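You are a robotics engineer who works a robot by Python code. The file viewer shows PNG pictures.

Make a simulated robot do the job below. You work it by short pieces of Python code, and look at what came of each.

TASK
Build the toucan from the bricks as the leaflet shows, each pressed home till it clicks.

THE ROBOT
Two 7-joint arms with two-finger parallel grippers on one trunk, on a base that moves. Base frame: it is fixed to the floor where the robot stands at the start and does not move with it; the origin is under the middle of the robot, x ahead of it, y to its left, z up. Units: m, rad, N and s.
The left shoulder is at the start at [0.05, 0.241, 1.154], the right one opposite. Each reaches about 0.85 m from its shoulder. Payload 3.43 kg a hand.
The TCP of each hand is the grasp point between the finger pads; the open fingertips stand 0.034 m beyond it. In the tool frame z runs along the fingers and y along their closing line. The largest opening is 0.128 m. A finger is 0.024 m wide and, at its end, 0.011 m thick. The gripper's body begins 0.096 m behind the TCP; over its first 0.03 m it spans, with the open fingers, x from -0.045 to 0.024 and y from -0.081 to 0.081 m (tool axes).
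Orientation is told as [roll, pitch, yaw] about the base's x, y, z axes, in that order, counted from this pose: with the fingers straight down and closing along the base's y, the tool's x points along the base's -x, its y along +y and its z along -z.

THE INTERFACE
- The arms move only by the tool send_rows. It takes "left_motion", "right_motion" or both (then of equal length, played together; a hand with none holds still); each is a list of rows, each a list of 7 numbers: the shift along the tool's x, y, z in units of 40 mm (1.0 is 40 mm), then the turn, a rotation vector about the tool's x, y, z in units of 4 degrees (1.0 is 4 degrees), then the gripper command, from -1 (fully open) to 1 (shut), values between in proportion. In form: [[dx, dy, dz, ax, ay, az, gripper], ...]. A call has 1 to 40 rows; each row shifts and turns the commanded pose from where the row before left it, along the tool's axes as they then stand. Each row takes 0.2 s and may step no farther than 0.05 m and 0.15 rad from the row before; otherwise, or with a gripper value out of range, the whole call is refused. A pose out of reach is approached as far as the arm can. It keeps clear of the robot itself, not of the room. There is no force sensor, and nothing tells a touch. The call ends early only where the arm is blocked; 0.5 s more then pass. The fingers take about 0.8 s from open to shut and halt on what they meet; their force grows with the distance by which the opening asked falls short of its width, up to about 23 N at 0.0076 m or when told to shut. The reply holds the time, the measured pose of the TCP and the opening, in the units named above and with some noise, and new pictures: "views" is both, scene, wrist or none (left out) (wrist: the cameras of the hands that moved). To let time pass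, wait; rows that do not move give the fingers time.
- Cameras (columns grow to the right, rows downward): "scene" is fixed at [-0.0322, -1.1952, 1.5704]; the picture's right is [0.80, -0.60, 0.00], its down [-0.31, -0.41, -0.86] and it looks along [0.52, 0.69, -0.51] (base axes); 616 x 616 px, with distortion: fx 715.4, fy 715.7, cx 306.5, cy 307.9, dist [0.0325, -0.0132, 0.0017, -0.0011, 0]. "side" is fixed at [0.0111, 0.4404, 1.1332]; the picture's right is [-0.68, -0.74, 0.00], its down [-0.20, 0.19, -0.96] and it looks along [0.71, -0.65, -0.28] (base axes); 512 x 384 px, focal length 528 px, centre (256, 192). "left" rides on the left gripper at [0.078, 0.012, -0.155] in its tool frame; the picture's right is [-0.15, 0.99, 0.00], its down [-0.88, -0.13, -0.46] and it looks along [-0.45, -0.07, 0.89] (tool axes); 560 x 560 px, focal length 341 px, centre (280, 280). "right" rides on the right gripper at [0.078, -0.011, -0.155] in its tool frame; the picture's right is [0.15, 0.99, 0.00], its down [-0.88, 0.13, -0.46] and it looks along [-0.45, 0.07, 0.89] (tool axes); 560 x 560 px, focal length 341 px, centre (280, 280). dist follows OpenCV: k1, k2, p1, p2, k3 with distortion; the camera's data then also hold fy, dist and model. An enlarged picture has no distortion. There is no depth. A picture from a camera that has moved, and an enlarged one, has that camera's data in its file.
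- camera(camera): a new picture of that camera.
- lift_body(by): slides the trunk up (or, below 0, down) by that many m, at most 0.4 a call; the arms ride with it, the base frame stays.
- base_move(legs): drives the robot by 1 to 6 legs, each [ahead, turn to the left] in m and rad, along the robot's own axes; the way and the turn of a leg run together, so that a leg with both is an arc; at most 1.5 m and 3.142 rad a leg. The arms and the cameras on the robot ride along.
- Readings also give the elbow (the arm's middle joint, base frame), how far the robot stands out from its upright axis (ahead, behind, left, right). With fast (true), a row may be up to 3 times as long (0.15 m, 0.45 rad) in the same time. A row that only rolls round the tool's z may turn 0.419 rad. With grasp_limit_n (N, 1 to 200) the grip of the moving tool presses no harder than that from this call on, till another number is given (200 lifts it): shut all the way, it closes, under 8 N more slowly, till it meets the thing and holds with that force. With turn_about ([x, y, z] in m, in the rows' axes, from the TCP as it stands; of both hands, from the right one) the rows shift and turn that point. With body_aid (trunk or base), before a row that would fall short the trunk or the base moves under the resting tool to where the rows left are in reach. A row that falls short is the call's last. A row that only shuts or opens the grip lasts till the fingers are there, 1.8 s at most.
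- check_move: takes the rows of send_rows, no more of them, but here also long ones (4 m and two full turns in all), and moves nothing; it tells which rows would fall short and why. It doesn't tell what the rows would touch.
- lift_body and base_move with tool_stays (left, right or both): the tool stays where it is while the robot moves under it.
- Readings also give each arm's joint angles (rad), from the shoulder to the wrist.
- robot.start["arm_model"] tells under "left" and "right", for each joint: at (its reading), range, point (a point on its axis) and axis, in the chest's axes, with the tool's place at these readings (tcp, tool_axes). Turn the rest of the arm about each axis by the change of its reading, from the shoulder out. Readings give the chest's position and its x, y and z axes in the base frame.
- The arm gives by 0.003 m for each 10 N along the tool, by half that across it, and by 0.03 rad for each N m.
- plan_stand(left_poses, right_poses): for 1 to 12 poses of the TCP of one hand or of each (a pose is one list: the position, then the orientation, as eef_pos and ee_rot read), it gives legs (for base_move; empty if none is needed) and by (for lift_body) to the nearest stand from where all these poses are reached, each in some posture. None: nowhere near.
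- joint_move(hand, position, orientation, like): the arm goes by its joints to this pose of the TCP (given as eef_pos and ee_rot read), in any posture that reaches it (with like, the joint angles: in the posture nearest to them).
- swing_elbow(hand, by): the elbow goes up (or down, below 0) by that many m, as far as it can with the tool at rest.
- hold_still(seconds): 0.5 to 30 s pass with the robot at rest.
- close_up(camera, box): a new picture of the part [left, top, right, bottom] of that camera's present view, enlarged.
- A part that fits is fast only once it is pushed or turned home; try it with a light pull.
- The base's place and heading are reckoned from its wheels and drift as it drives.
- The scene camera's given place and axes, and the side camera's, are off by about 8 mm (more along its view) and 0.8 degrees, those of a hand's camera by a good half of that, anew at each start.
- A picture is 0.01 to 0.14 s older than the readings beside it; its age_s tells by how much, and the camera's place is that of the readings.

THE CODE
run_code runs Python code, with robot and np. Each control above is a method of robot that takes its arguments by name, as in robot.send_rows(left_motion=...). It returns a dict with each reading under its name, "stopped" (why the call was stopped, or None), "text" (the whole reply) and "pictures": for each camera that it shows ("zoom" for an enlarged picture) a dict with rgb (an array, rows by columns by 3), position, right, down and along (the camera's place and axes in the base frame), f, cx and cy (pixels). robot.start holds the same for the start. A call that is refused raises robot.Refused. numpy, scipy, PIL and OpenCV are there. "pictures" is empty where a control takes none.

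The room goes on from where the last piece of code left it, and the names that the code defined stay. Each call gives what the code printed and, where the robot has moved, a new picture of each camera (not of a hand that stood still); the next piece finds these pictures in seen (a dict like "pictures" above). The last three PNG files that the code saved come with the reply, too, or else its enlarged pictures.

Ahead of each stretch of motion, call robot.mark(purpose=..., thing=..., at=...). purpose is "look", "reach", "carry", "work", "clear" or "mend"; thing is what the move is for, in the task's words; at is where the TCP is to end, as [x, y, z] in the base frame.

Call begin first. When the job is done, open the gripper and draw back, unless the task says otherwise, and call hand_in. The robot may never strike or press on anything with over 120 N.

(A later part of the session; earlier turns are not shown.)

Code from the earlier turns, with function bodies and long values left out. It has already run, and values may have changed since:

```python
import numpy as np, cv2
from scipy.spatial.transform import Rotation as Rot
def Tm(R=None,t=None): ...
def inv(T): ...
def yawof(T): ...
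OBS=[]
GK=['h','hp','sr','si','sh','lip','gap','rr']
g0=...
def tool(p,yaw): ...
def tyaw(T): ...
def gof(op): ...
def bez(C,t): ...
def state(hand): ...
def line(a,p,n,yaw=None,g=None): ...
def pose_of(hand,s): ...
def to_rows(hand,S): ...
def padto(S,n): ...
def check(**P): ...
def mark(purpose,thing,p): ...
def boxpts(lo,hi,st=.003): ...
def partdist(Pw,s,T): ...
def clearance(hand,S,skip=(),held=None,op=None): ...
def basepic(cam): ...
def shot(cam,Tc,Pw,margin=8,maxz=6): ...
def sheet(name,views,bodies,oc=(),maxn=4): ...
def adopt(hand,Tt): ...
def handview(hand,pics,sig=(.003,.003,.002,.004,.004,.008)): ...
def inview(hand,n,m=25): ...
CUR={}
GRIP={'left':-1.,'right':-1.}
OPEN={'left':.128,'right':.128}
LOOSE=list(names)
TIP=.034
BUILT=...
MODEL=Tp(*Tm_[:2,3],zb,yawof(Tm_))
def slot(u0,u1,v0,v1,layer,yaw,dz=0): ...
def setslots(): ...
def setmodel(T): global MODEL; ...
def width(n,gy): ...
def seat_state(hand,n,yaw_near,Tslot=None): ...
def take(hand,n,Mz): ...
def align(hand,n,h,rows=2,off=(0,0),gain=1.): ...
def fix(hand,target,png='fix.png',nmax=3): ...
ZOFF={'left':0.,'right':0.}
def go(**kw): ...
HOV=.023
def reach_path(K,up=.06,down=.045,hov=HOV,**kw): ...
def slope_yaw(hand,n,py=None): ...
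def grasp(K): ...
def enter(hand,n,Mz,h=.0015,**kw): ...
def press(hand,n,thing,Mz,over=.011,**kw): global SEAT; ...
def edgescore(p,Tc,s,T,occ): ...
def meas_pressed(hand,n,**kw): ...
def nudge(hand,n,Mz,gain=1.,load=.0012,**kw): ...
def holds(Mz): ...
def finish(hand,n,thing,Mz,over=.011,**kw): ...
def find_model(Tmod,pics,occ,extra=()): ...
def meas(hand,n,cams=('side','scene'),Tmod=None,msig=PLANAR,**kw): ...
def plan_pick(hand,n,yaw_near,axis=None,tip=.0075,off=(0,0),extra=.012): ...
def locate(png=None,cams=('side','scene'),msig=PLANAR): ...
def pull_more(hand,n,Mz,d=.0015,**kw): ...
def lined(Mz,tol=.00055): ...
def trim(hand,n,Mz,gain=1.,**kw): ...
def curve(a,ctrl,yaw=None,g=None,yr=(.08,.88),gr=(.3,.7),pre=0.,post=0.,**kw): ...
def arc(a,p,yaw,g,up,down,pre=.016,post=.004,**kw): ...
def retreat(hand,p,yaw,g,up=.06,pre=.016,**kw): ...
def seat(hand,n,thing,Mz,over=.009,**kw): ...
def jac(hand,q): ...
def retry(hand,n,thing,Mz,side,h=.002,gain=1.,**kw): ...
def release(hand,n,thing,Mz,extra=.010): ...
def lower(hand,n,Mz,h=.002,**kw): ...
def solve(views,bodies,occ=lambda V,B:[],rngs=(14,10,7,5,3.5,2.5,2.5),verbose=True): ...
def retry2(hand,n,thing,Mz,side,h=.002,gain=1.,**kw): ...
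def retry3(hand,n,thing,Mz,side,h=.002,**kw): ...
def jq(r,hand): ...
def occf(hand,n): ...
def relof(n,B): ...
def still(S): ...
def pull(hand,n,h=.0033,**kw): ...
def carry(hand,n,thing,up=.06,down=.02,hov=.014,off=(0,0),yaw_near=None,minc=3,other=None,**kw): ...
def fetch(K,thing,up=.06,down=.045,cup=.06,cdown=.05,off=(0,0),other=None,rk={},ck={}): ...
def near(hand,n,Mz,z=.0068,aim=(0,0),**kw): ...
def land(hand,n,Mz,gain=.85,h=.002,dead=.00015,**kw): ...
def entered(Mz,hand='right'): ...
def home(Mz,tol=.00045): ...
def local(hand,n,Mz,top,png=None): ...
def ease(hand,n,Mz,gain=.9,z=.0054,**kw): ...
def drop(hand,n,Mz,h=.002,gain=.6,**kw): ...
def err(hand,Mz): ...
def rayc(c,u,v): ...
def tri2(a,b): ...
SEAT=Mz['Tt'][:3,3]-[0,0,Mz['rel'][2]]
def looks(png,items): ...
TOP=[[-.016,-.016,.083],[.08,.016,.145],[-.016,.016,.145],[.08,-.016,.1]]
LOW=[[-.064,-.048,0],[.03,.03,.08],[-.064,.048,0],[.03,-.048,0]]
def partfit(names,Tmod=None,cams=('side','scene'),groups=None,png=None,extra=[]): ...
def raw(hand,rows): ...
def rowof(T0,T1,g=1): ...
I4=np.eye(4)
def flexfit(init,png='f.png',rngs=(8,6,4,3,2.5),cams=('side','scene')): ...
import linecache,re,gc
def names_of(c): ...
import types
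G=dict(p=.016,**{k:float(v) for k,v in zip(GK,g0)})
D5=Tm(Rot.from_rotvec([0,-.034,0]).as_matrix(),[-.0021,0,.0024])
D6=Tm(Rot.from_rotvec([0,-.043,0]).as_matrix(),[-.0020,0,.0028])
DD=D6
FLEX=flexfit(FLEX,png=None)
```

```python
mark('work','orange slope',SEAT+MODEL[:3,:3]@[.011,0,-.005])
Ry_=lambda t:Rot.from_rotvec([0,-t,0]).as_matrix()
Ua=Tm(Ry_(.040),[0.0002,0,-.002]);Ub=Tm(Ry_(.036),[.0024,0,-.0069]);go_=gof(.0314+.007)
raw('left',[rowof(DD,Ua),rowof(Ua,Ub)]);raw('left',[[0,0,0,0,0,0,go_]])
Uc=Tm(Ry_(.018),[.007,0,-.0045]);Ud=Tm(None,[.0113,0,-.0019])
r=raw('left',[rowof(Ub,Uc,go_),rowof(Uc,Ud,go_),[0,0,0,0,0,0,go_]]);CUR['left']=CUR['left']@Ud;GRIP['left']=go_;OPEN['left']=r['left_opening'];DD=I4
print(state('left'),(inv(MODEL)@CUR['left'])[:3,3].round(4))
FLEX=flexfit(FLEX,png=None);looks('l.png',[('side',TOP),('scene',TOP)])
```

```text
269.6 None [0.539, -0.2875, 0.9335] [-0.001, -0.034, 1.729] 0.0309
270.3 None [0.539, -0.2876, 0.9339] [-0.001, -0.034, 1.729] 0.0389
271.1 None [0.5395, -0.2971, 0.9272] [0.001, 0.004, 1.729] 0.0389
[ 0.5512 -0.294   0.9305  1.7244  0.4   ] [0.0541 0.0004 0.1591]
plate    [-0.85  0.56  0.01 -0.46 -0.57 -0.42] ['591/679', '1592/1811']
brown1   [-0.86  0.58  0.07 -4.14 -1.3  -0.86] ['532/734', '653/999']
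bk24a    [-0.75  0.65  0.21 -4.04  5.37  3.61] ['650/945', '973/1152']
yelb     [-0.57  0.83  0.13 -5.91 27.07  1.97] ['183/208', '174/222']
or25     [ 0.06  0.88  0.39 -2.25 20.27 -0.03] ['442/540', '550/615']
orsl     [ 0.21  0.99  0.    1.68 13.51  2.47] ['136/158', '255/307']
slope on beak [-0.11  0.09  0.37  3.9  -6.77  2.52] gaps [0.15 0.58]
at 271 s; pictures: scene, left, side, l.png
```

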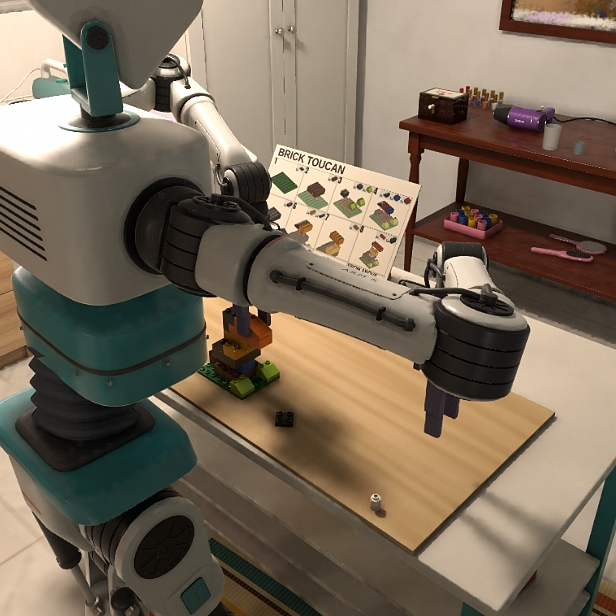

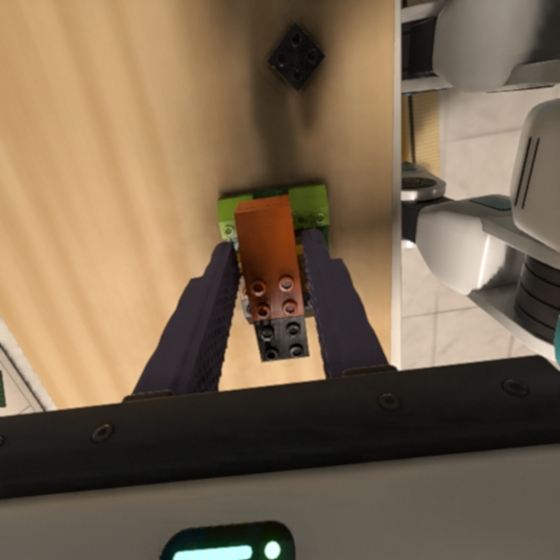

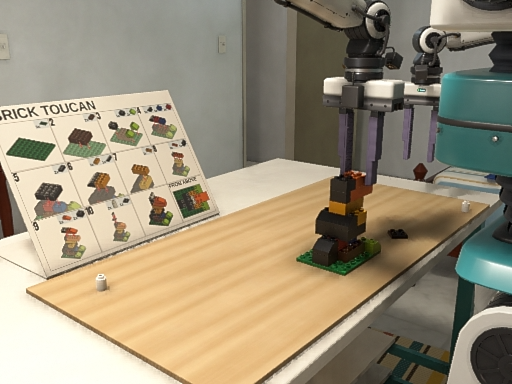

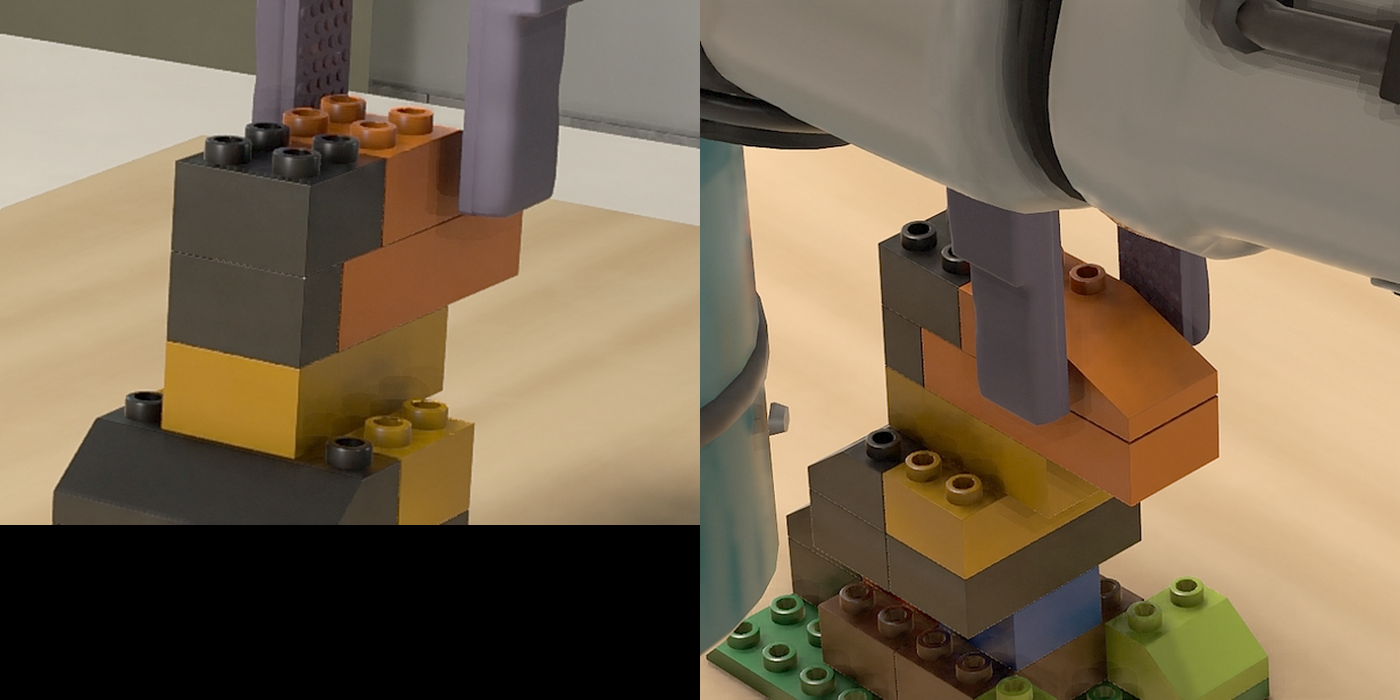

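```python
s_=state('left');s_[4]=1;go(left=np.array([s_]))
A0=state('left');uh=MODEL[:3,0]
go(left=still(line(A0,A0[:3]-.0044*uh+[0,0,-.0088],4)))
FLEX=flexfit(FLEX,png=None);looks('l.png',[('side',TOP),('scene',TOP)])
```

```text
left t 271.9 rows 1 read-cmd mm [-1.5 -0.7  0.7] mrad [-1.  4.  3.] open 0.0309 q [ 1.72  0.19 -1.91  2.03 -1.57  1.23  0.3 ] chest 1.2234
left t 273.0 rows 5 read-cmd mm [ 2.7 -0.7 -7.9] mrad [1. 3. 3.] open 0.0309 q [ 1.72  0.19 -1.91  2.04 -1.58  1.22  0.3 ] chest 1.2254
plate    [-0.95  0.51  0.   -0.48 -0.64 -0.82] ['595/679', '1591/1812']
brown1   [-0.97  0.55  0.05 -4.42 -1.16 -1.33] ['524/730', '656/996']
bk24a    [-0.86  0.56  0.16 -1.97  7.08  2.27] ['657/945', '970/1155']
yelb     [-0.66  0.64  0.02 -4.91 29.34  0.38] ['181/204', '143/201']
or25     [ 0.06  0.61  0.31  0.02 22.28 -2.1 ] ['398/518', '550/616']
orsl     [ 0.21  0.6  -0.16  3.32 16.21  1.65] ['108/125', '226/277']
slope on beak [-0.13  0.07  0.36  3.27 -6.07  3.79] gaps [0.17 0.55]
at 273 s; pictures: scene, left, side, l.png
```

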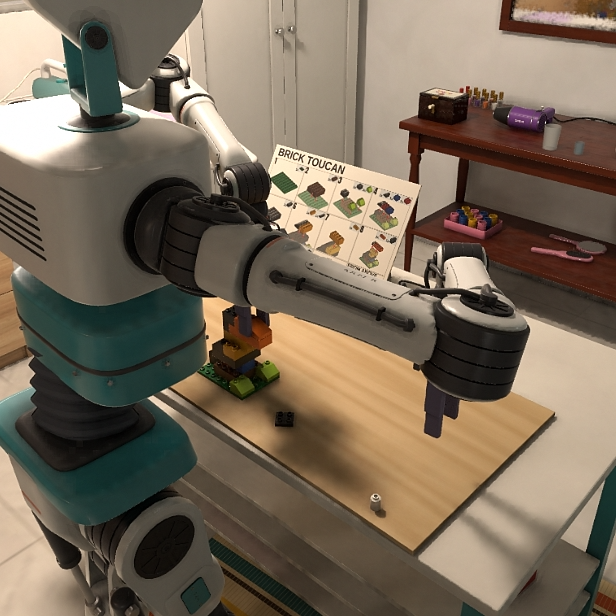

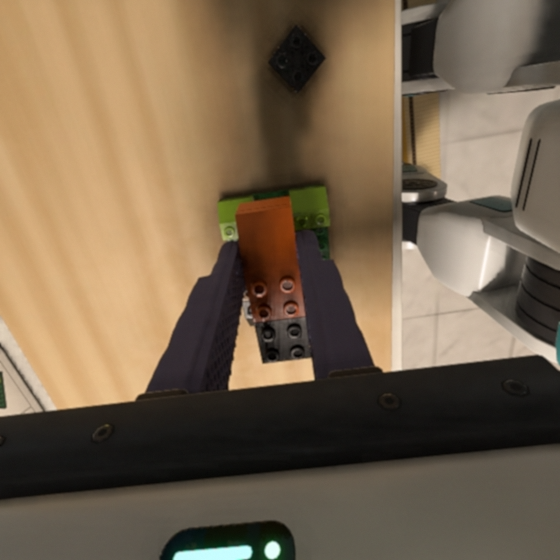

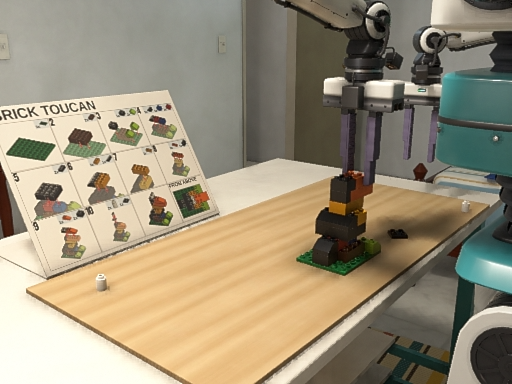

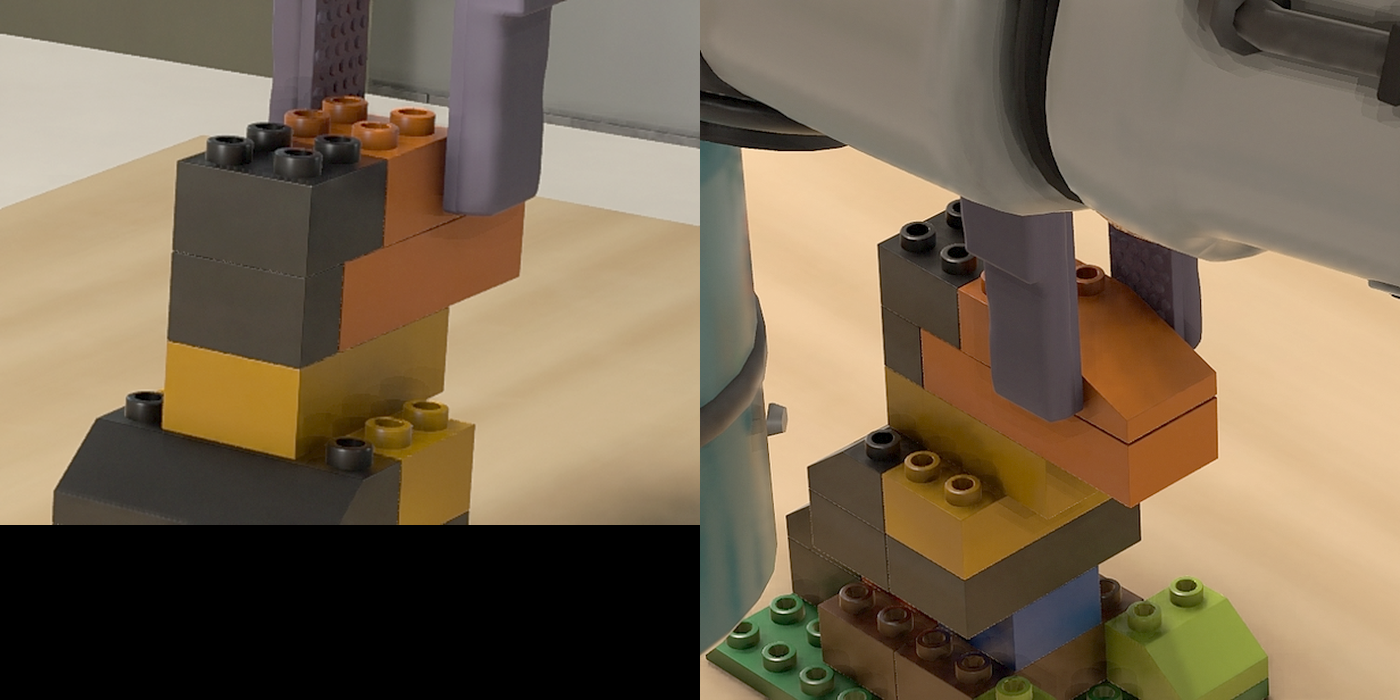

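```python
E1=Tm(Ry_(.009),[-.0002,0,.0012]);E2=Tm(Ry_(.018),[-.0003,0,.0023])
raw('left',[rowof(I4,E1),rowof(E1,E2),[0,0,0,0,0,0,1]]);DD=E2
FLEX[('orsl',)]=FLEX[('orsl',)]@Tm(Rot.from_rotvec([0,.003,0]).as_matrix(),[0,0,-.0001])
FLEX=flexfit(FLEX,png=None);looks('l.png',[('side',TOP),('scene',TOP)])
```

```text
273.7 None [0.54, -0.2979, 0.9269] [-0.008, -0.009, 1.728] 0.0309
plate    [-0.97  0.52 -0.01 -0.45 -0.57 -0.79] ['597/679', '1594/1812']
brown1   [-0.99  0.56  0.04 -4.4  -0.81 -1.02] ['548/737', '649/996']
bk24a    [-0.86  0.58  0.14 -2.14  7.63  2.03] ['653/947', '973/1158']
yelb     [-0.63  0.66  0.06 -4.4  32.89  0.26] ['184/206', '125/180']
or25     [ 0.17  0.65  0.33 -0.78 28.07 -1.42] ['399/517', '532/616']
orsl     [ 0.35  0.64 -0.63  3.81 30.23  0.4 ] ['113/134', '228/280']
slope on beak [-0.17  0.04  0.09  4.56  2.16  1.89] gaps [0.16 0.02]
at 274 s; pictures: scene, side, l.png
```

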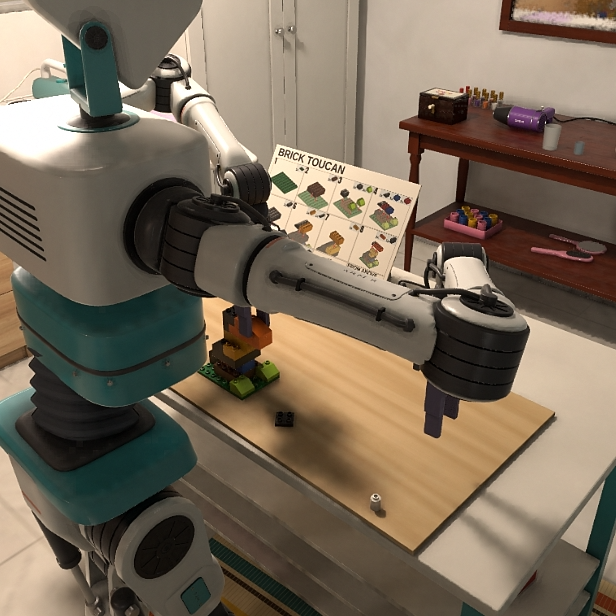

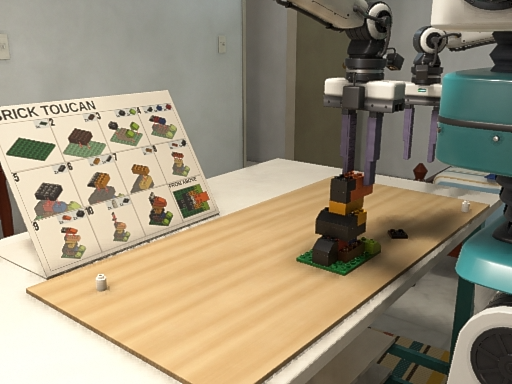

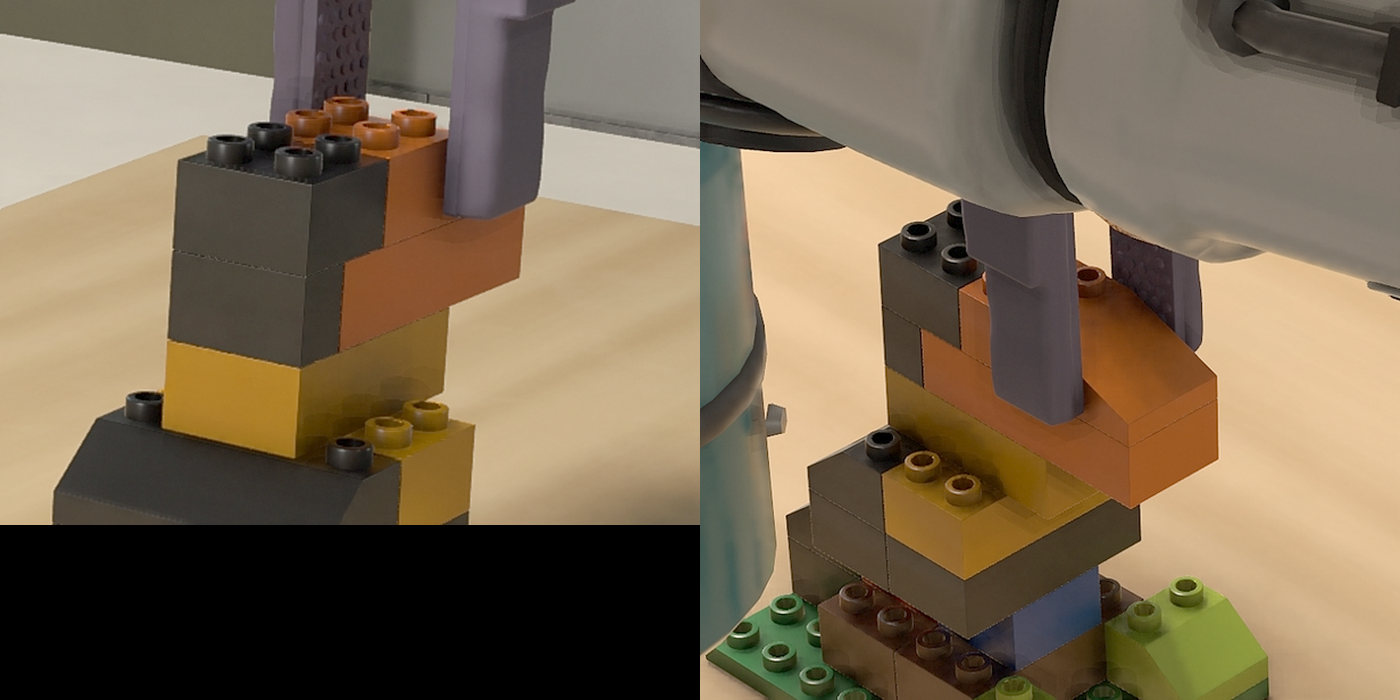

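```python
Tc_=CUR['left'].copy();Tt_=inv(Tc_)@tool(A0[:3]+[0,0,.0025],A0[3]);Th_=Tm(Ry_(.009),(Tt_[:3,3]+DD[:3,3])/2+[0,0,.001]);Tq_=Tm(Ry_(.002),Tt_[:3,3]+[-.0003,0,.003])
raw('left',[rowof(DD,Th_),rowof(Th_,Tq_),rowof(Tq_,Tt_),[0,0,0,0,0,0,1]]);CUR['left']=Tc_@Tt_;DD=I4;print(state('left')-A0)
FL0=dict(FLEX);FLEX=flexfit({g:Tm(None,[0,0,.002])@d for g,d in FLEX.items()},png=None);looks('l.png',[('side',TOP),('scene',TOP),('side',LOW)])
```

```text
274.7 None [0.5384, -0.2973, 0.9293] [0.001, 0.002, 1.729] 0.0309
[-0.      0.      0.0025  0.      0.    ]
plate    [ 0.51 -0.8   2.71 -6.52 -5.46 -0.45] ['570/683', '1584/1834']
brown1   [ 0.49 -0.74  2.46 -7.92 -7.06 -0.4 ] ['533/757', '693/1054']
bk24a    [ 0.4  -0.55  2.7  -8.62 -1.03  1.73] ['642/940', '1038/1152']
yelb     [ 0.5  -0.22  2.84 -7.42 25.66 -0.26] ['187/214', '188/246']
or25     [ 1.13 -0.04  3.06 -6.38 22.93 -1.28] ['371/528', '568/657']
orsl     [ 1.01  0.29  2.22  1.77 26.5   1.76] ['106/133', '208/247']
slope on beak [-0.4   0.3   0.02  8.1   3.56  3.15] gaps [ 0.13 -0.1 ]
at 275 s; pictures: scene, left, side, l.png
```

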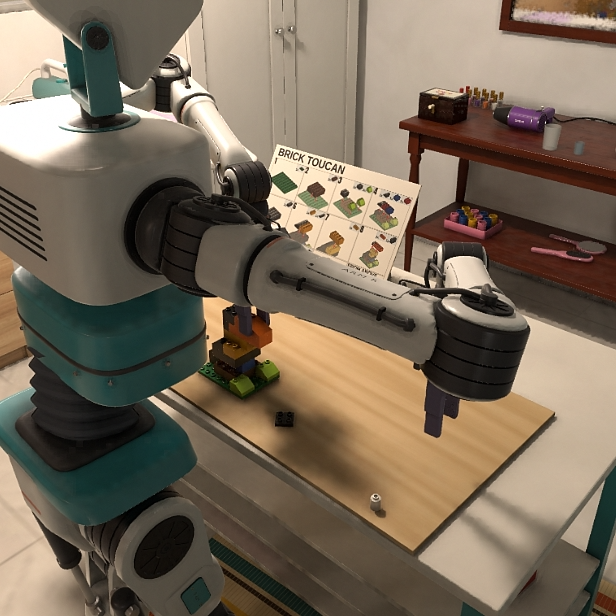

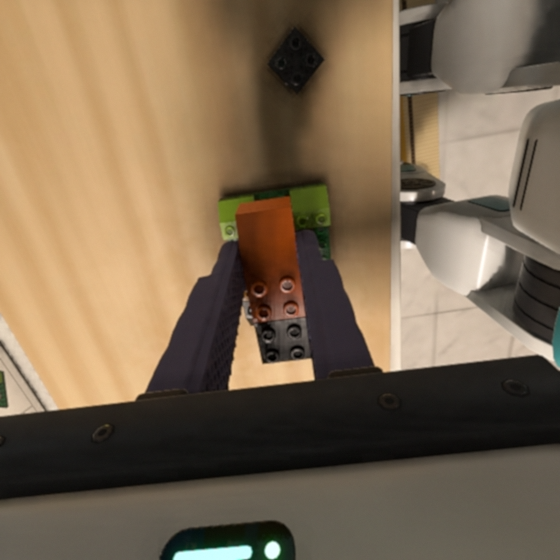

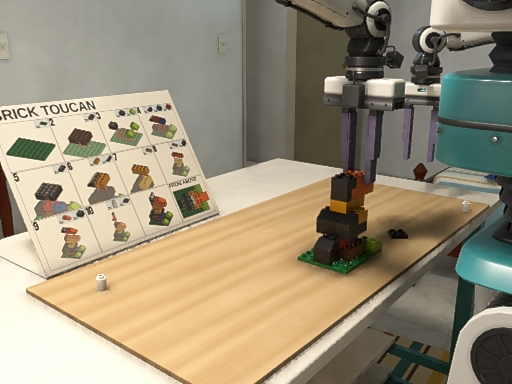

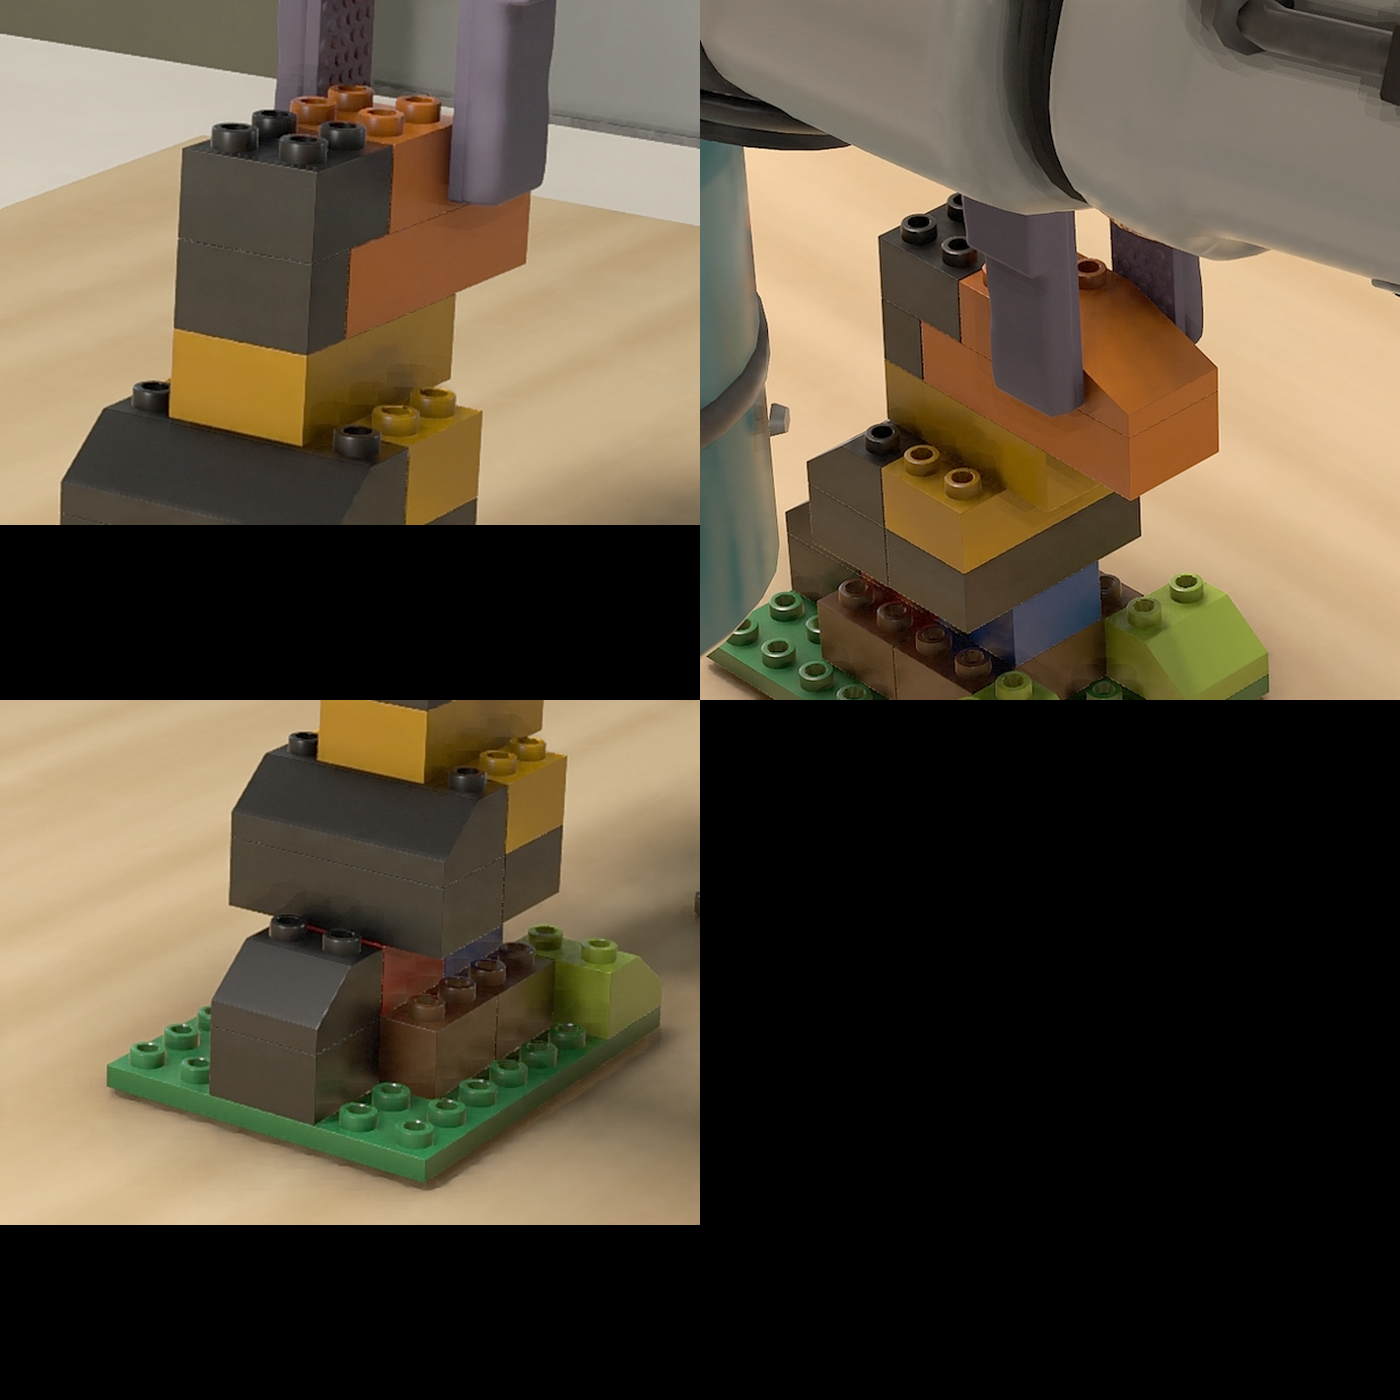

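```python
a=state('left');mark('clear','orange slope',A0[:3])
go(quiet=True,left=line(a,A0[:3]+[0,0,-.0006],1));s_=state('left');s_[4]=gof(.0314+.009);go(quiet=True,left=np.array([s_]))
BUILT.append('orsl')
a=state('left');pb=a[:3]-.0565*uh+[0,0,.0035];mark('mend','neck joint of the toucan',pb)
S=still(curve(a,[pb]));print(len(S),clearance('left',S));go(left=S)
GRP={g:FL0[g] for g in FL0}
FLEX=flexfit(GRP,png=None);looks('l.png',[('side',TOP),('scene',TOP)]);print((inv(MODEL)@CUR['left'])[:3,3].round(4))
```

```text
5 {'or25': (5.3, 0), 'bk22b': (4.3, 3), 'bk12': (7.2, 2)}
left t 277.2 rows 5 read-cmd mm [-3.9 -0.  -0.3] mrad [-1.  2.  3.] open 0.0409 q [ 1.77  0.37 -1.96  2.19 -1.6   1.2   0.26] chest 1.2245
plate    [-0.1   0.24  0.04 -0.62 -0.4   0.21] ['587/676', '1574/1795']
brown1   [-0.12  0.28  0.05 -5.19 -1.91 -0.87] ['508/729', '656/997']
bk24a    [-0.05  0.37  0.15 -3.02  3.16  3.31] ['720/947', '998/1158']
yelb     [ 0.11  0.49  0.28 -7.5  30.53  1.08] ['200/218', '170/231']
or25     [ 0.8   0.6   0.54 -4.56 25.49  0.52] ['352/462', '572/697']
orsl     [ 1.01  0.62 -0.3  -0.06 27.39  0.94] ['62/75', '512/595']
slope on beak [-0.1  -0.05  0.11  4.5   1.9   0.48] gaps [0.17 0.05]
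[-0.0024  0.0004  0.162 ]
at 277 s; pictures: scene, left, side, l.png
```

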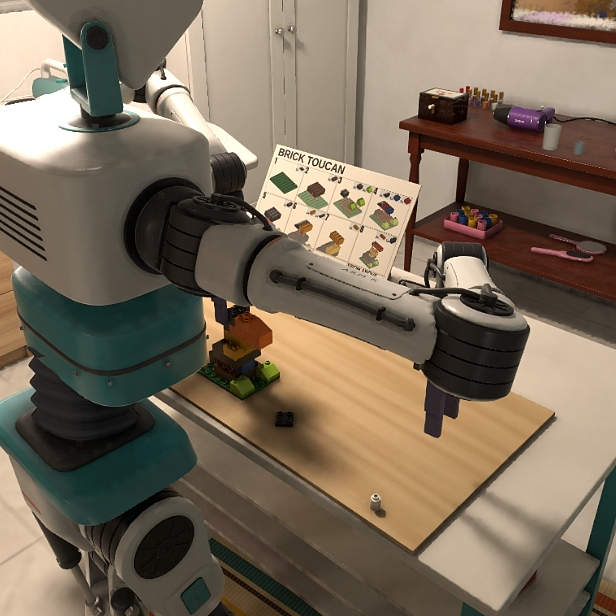

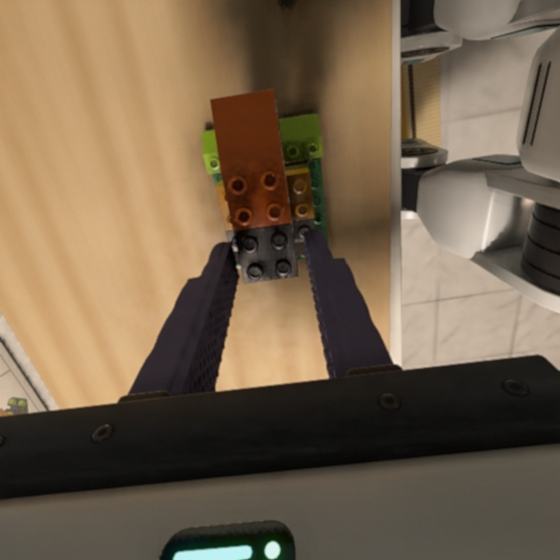

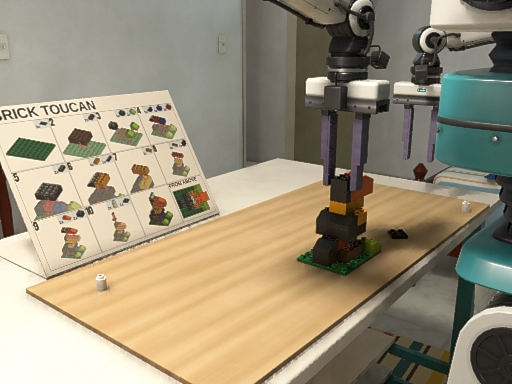

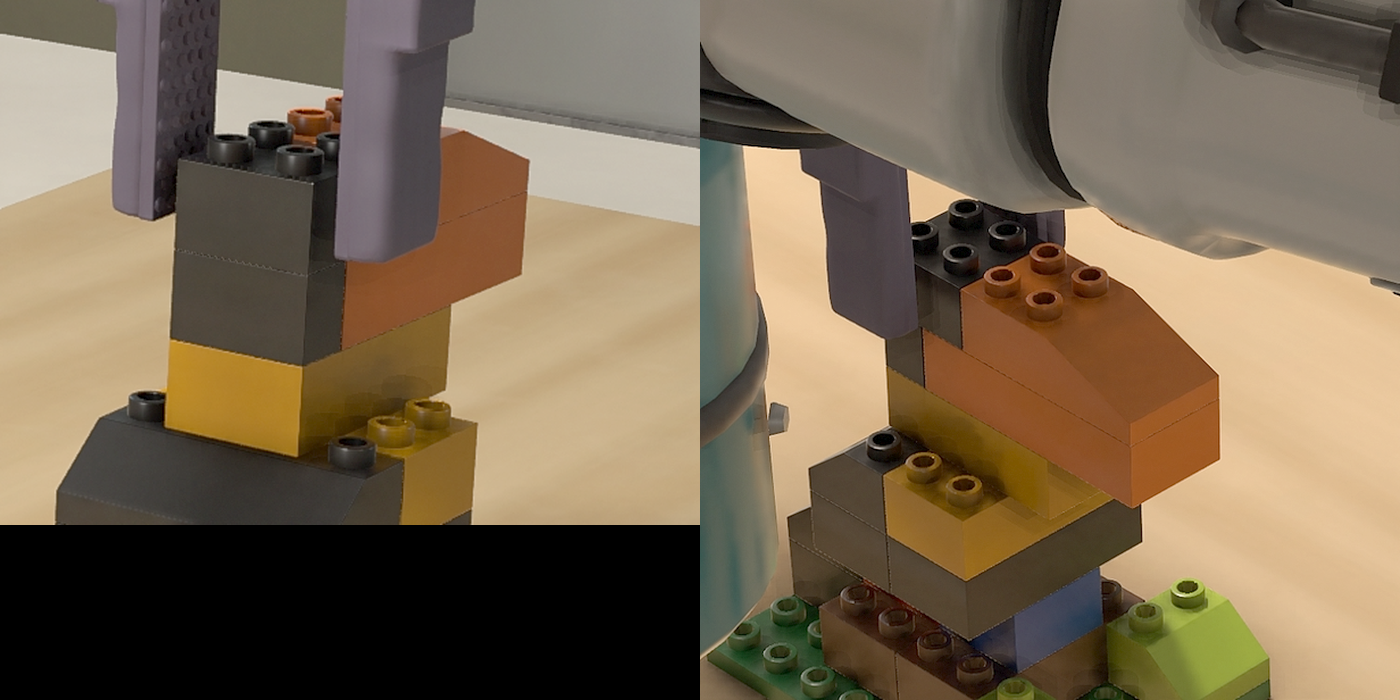

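```python
s_=state('left');s_[4]=1;go(left=np.array([s_]))
A1=state('left');mark('work','neck joint of the toucan',A1[:3]-[0,0,.001])
go(left=still(line(A1,A1[:3]-.003*uh+[0,0,-.0115],4)))
Z0={g:(0,0,0) for g in FLEX}
FLEX=flexfit({g:(.0002,0,.004) if g[0] in('yelb','or25','orsl') else (0,0,0) for g in FLEX},png=None);looks('l.png',[('side',TOP),('scene',TOP),('side',LOW)])
```

```text
left t 278.4 rows 1 read-cmd mm [-4.   0.1 -0.3] mrad [-3.  2.  3.] open 0.0307 q [ 1.77  0.37 -1.96  2.18 -1.6   1.21  0.26] chest 1.2245
left t 279.5 rows 5 read-cmd mm [ -1.5   1.2 -10.8] mrad [2. 9. 7.] open 0.0308 q [ 1.76  0.38 -1.96  2.19 -1.61  1.2   0.26] chest 1.2243
plate    [-0.14 -0.66  0.01 -0.77 -0.25  0.2 ] ['594/676', '1582/1786']
brown1   [-0.18 -0.61  0.02 -4.83 -1.35 -0.53] ['518/725', '626/989']
bk24a    [-0.18 -0.54  0.03 -2.4   1.2  -0.22] ['706/946', '981/1155']
yelb     [-0.14 -0.4  -0.16  1.28  3.87 -0.25] ['150/175', '115/192']
or25     [-0.09 -0.45 -0.08 -1.58  3.34 -0.76] ['301/376', '501/604']
orsl     [-0.1  -0.56 -0.07  1.39  5.76  0.07] ['68/83', '519/596']
slope on beak [-0.06 -0.1   0.13  2.97  2.42  0.83] gaps [0.21 0.05]
at 280 s; pictures: scene, left, side, l.png
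```

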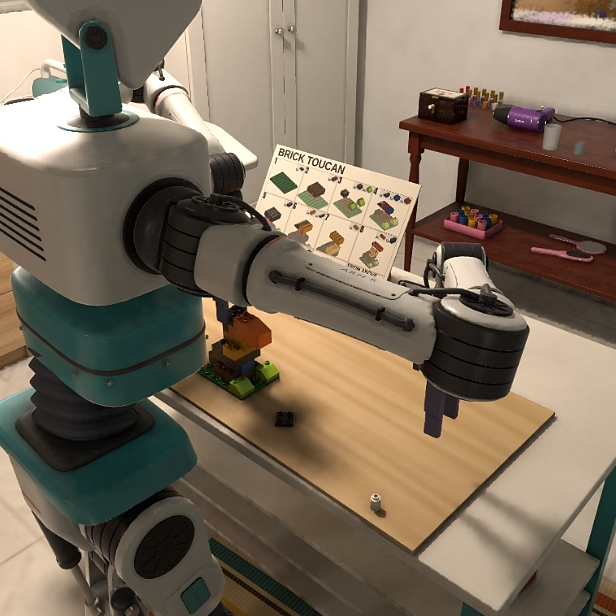

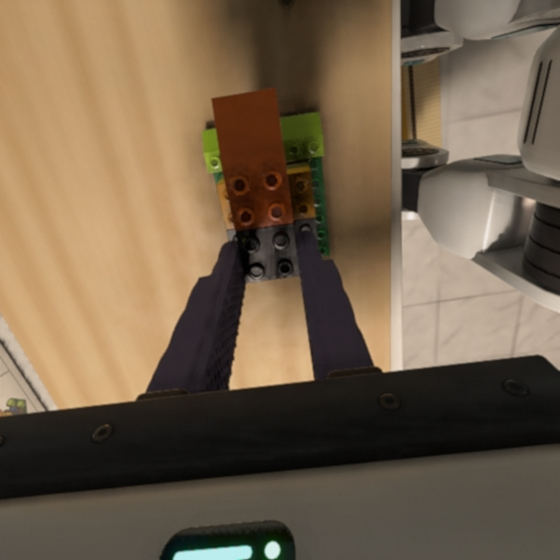

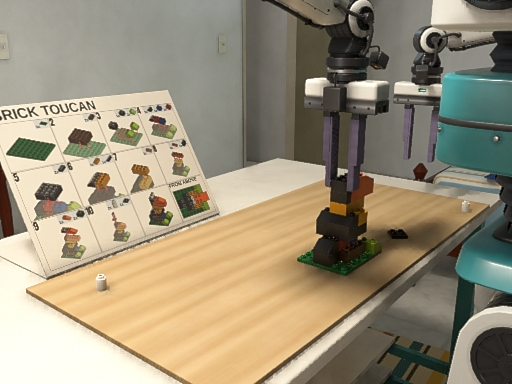

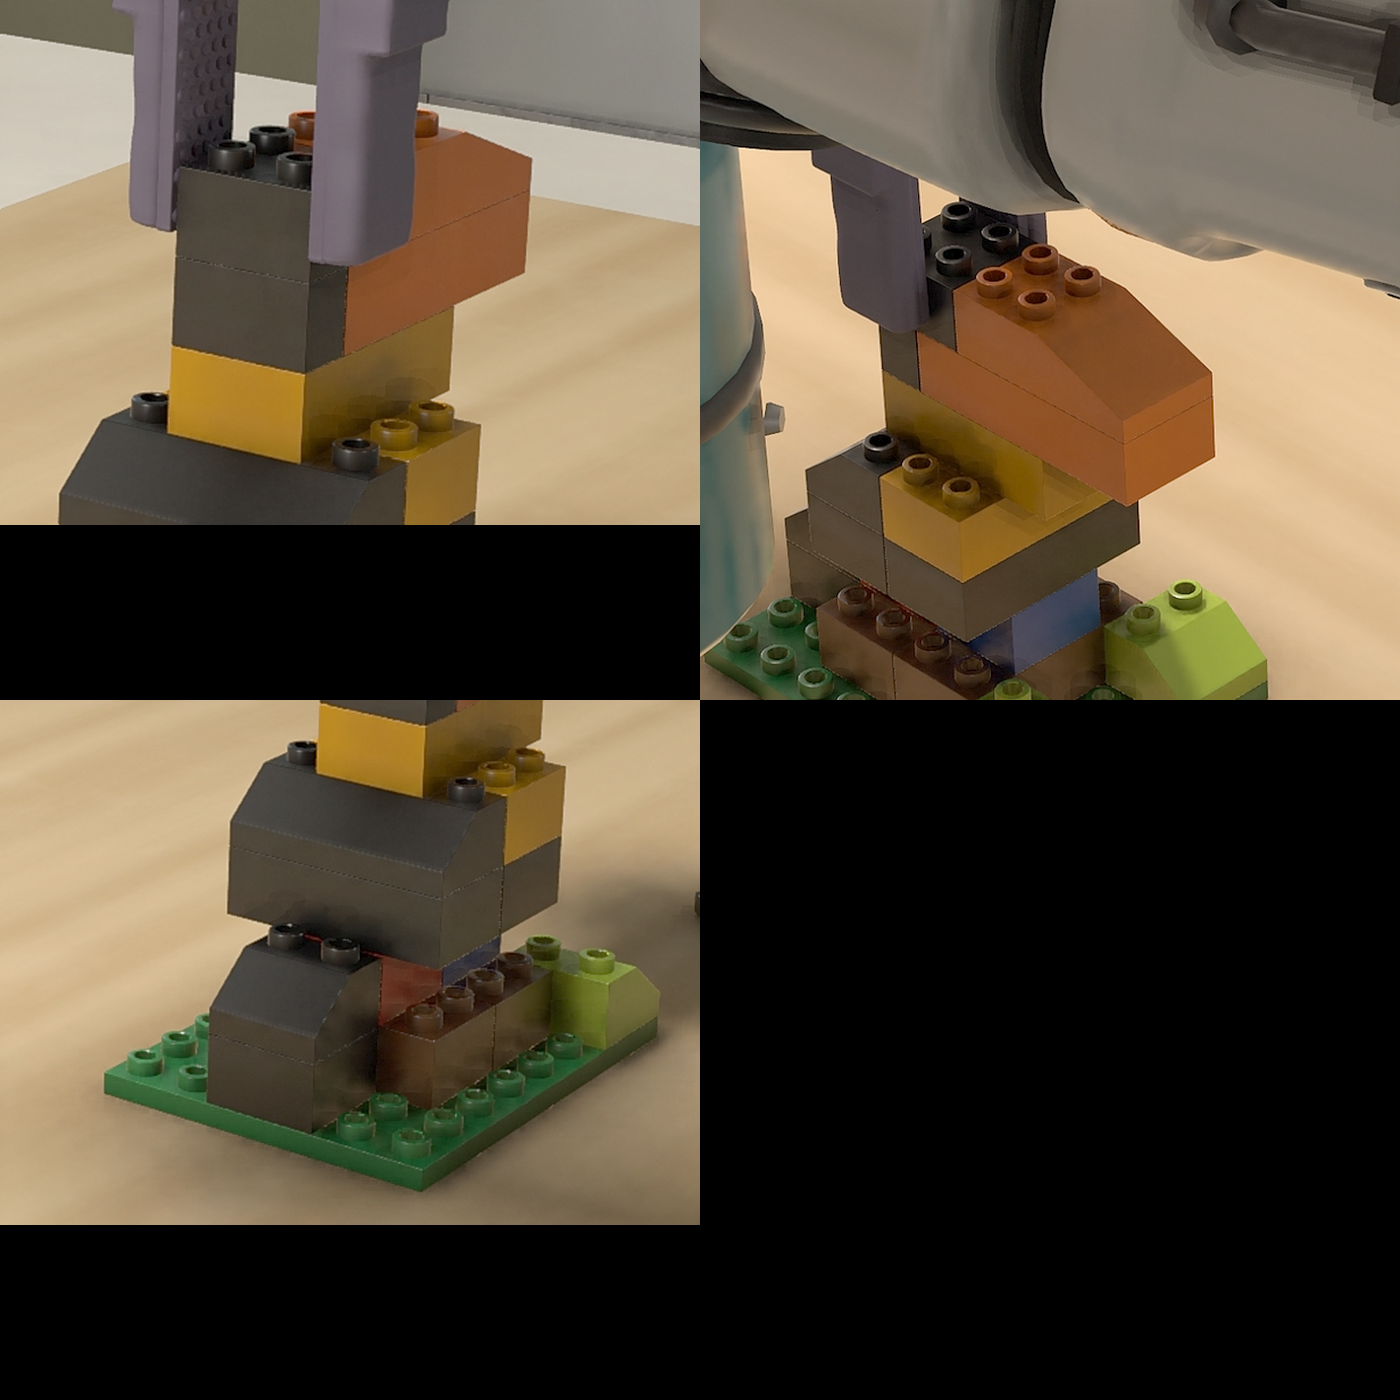

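```python
a=state('left');pe=A1[:3]-.0011*uh+[0,0,-.0012];mark('clear','toucan',pe)
go(quiet=True,left=line(a,pe,2));s_=state('left');s_[4]=gof(.0314+.011);go(quiet=True,left=np.array([s_]))
setmodel(MODEL);locate()
for i in range(1,125):
    L=linecache.getlines(f'code{i}')
    for j,l in enumerate(L):
        if re.match(r'def (seat_state|fingerboxes|adopt|clearance)\(',l):
            k=j+1
            while k<len(L) and L[k].startswith(' '): k+=1
            print(i,''.join(L[j:k]))
print(HOV,TIP,ZOFF,LOOSE)
for yw in(-41,-131):
    K=plan_pick('right','bkpl',yw,None,tip=.001);S=reach_path(K,up=None,down=.04);print(np.degrees(K['yaw']),check(right=S))
```

```text
located: moved [ 0.36  1.04  0.   -0.    0.   -0.29] at [ 0.5015 -0.3194] [[1452, 2006], [1818, 2093]]
19 def fingerboxes(Tt,op):
    B=[]
    for sg in(-1,1):
        ya,yb=sorted([sg*(op/2+.0003),sg*(op/2+.0125)]);B.append((('box',(-.0125,ya,-.01),(.0125,yb,.0343)),Tt))
        ya,yb=sorted([sg*(op/2+.0003),sg*(op/2+.02)]);B.append((('box',(-.0125,ya,-.1),(.0125,yb,-.008)),Tt))
    B.append((('box',(-.045,-.083,-.13),(.026,.083,-.094)),Tt))
    return B

19 def clearance(hand,S,skip=(),held=None,op=None):
    """least distance (mm) of fingers, body and held part from the parts along the rows"""
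    S=np.vstack([state(hand),S]);S=np.vstack([np.linspace(S[i],S[i+1],3,endpoint=False) for i in range(len(S)-1)]+[S[-1:]]);out={}
    for k,s in enumerate(S):
        T=tool(s[:3],s[3]);o=max((1-s[4])*.064,op or 0)
        Pw=np.vstack([boxpts(b[1],b[2],.004 if i in(0,2) else .012) for i,(b,_) in enumerate(fingerboxes(T,o))]+[boxpts((.03,-.04,-.19),(.11,.04,-.13),.02)])
        if held is not None:
            prof,b,h,_=geom(SH[held]);Pw=np.vstack([Pw,app(HELD[held],boxpts((-prof[1,0],-b,0),(prof[1,0],b,h)))])
        Pw=app(T,Pw)
        for n in names:
            if n in skip or n==held: continue
            Q=Pw[np.linalg.norm(Pw-POSE[n][:3,3],axis=1)<.11]
            if len(Q):
                d=round(partdist(Q,SH[n],POSE[n])*1e3,1)
                if d<15 and d<out.get(n,(99,))[0]: out[n]=(float(d),k//3)
    return out

19 def adopt(hand,Tt):
    """take the measured place and yaw of the tool as the present one; the commanded tilt stays"""
    e=V6(inv(CUR[hand])@Tt);print('  tool seen-cmd mm',(e[:3]*1e3).round(2),'mrad',(e[3:]*1e3).round(1))
    YAW[hand]=YAW[hand]+wrap(tyaw(Tt)-YAW[hand]);CUR[hand]=tool(Tt[:3,3],YAW[hand])@TILT[hand]

23 def seat_state(hand,n,yaw_near,Tslot=None):
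    """tool place and yaw that put the held part on its slot"""
    Ts=MODEL@SLOT[n] if Tslot is None else Tslot;best=None
    nx,ny,kind,_=SH[n];syms=[0] if kind=='slope' else [0,1,2,3] if nx==ny else [0,2]
    for k in syms:
        Tt=Ts@Tm(Rz(k*np.pi/2))@inv(HELD[n]);y=yaw_near+wrap(tyaw(Tt)-yaw_near)
        if best is None or abs(y-yaw_near)<abs(best[0]-yaw_near): best=(y,k)
    y,k=best
    if kind=='round': y=yaw_near;k=0
    if k: SLOT[n]=SLOT[n]@Tm(Rz(k*np.pi/2))
    p=Ts[:3,3]-(tool([0,0,0],y)@TILT[hand]@HELD[n])[:3,3]
    return p,y

0.023 0.034 {'left': 0.0, 'right': 0.0} ['white1', 'white2', 'bkpl']
right bkpl 10 turn 34 path {'orsl': (12.7, 10)}
   at grasp {'or25': (9.2, 0), 'orsl': (5.1, 0), 'bkpl': (6.3, 0)}
-40.94453254660978 every row is in reach
right bkpl 12 turn -56 path {}
   at grasp {'bkpl': (6.3, 0)}
-130.94453254660976 every row is in reach
at 281 s; pictures: scene, left, side, 1490_zoom.png, 1491_zoom.png
```

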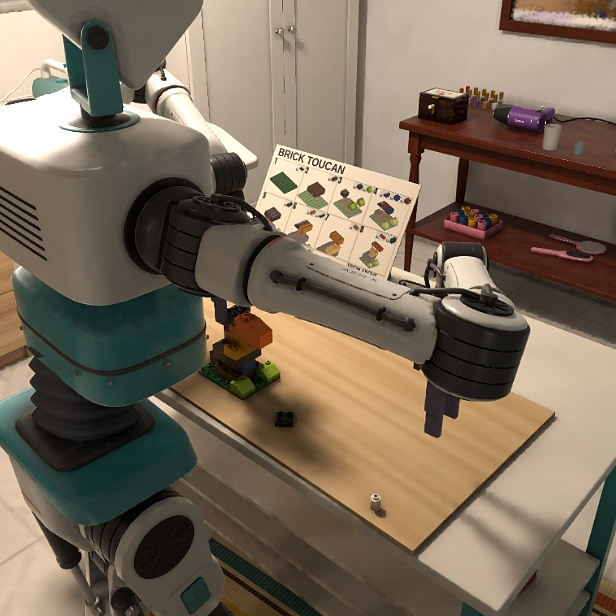

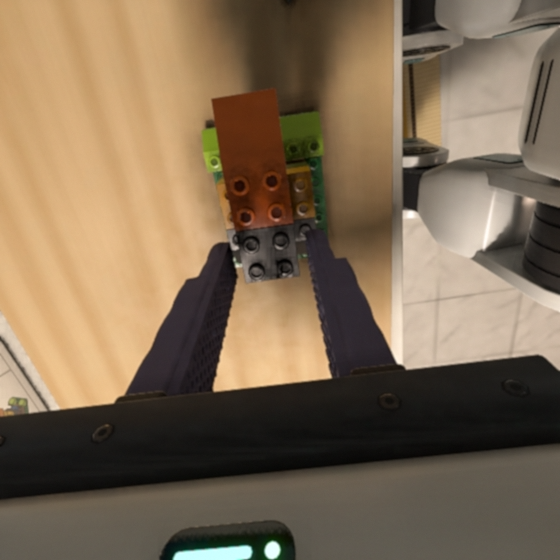

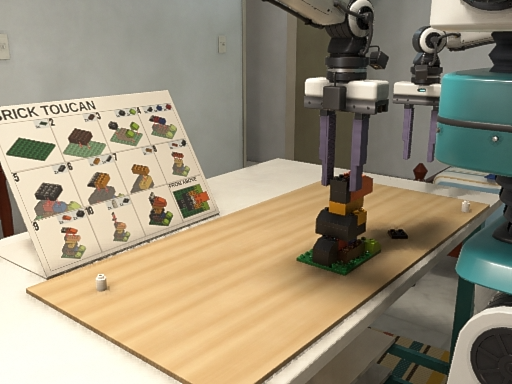

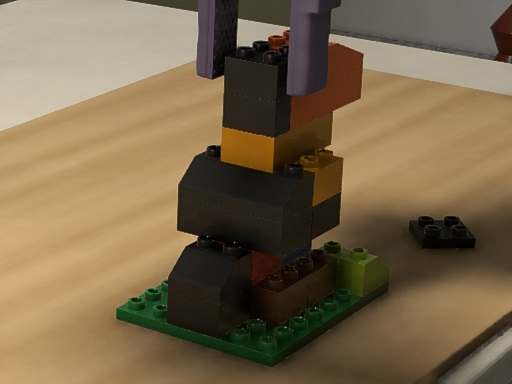

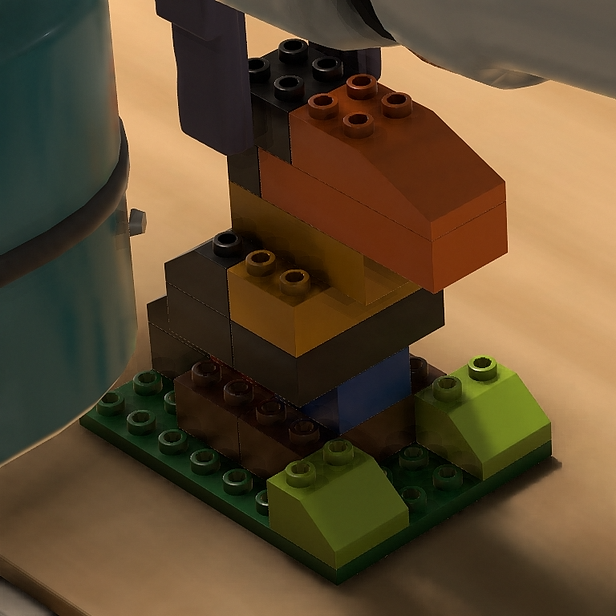

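```python
KW1=plan_pick('left','white1',np.degrees(yawof(MODEL))+270,None,tip=.009,off=(-.004,0),extra=.014);print(KW1,np.degrees(KW1['yaw']))
SL=still(reach_path(KW1,up=.05,down=.07,pre=.02))
K=plan_pick('right','bkpl',-131,None,tip=.001);SR=still(reach_path(K,up=None,down=.04,hov=.016))
SR=np.vstack([np.tile(state('right'),(max(2,len(SL)-len(SR)),1)),SR]);t=check(left=SL,right=SR);print(len(SL),len(SR),t);assert 'every row' in t
cl=clearance('left',SL);assert all(v[0]>3 for v in cl.values()),cl
mark('reach','small black plate',K['p']);go(left=SL,right=SR)
fix('right','bkpl')
```

```text
{'n': 'white1', 'hand': 'left', 'p': array([0.7094, 0.1283, 0.8144]), 'yaw': np.float64(3.292886305368081), 'g': 0.5409777226988002, 'w': 0.01537742574727679} 188.66848771401783
left white1 19 turn 90 path {'or25': (7.4, 0), 'orsl': (9.3, 0), 'bk22b': (5.2, 0), 'bk12': (7.4, 0), 'white1': (13.5, 19)}
   at grasp {'white1': (7.3, 0)}
right bkpl 12 turn -56 path {'bkpl': (11.3, 12)}
   at grasp {'bkpl': (6.3, 0)}
20 20 every row is in reach
left t 285.4 rows 20 read-cmd mm [ 0.8 -1.3  0.2] mrad [-2. -4.  2.] open 0.0297 q [ 1.56  0.91 -2.09  1.29 -1.41  1.06  0.39] chest 1.2253
right t 285.4 rows 20 read-cmd mm [ 1.5  0.4 -3.6] mrad [ 3. -3. -3.] open 0.0437 q [ 0.95  0.63 -1.59  2.2  -2.2   1.56  0.82] chest 1.2253
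  match {'right/bkpl': '129/179'}
  tool seen-cmd mm [ 0.35  0.72 -1.73] mrad [0.  0.  0.6]
at 285 s; pictures: scene, right, left, side, fix.png
```

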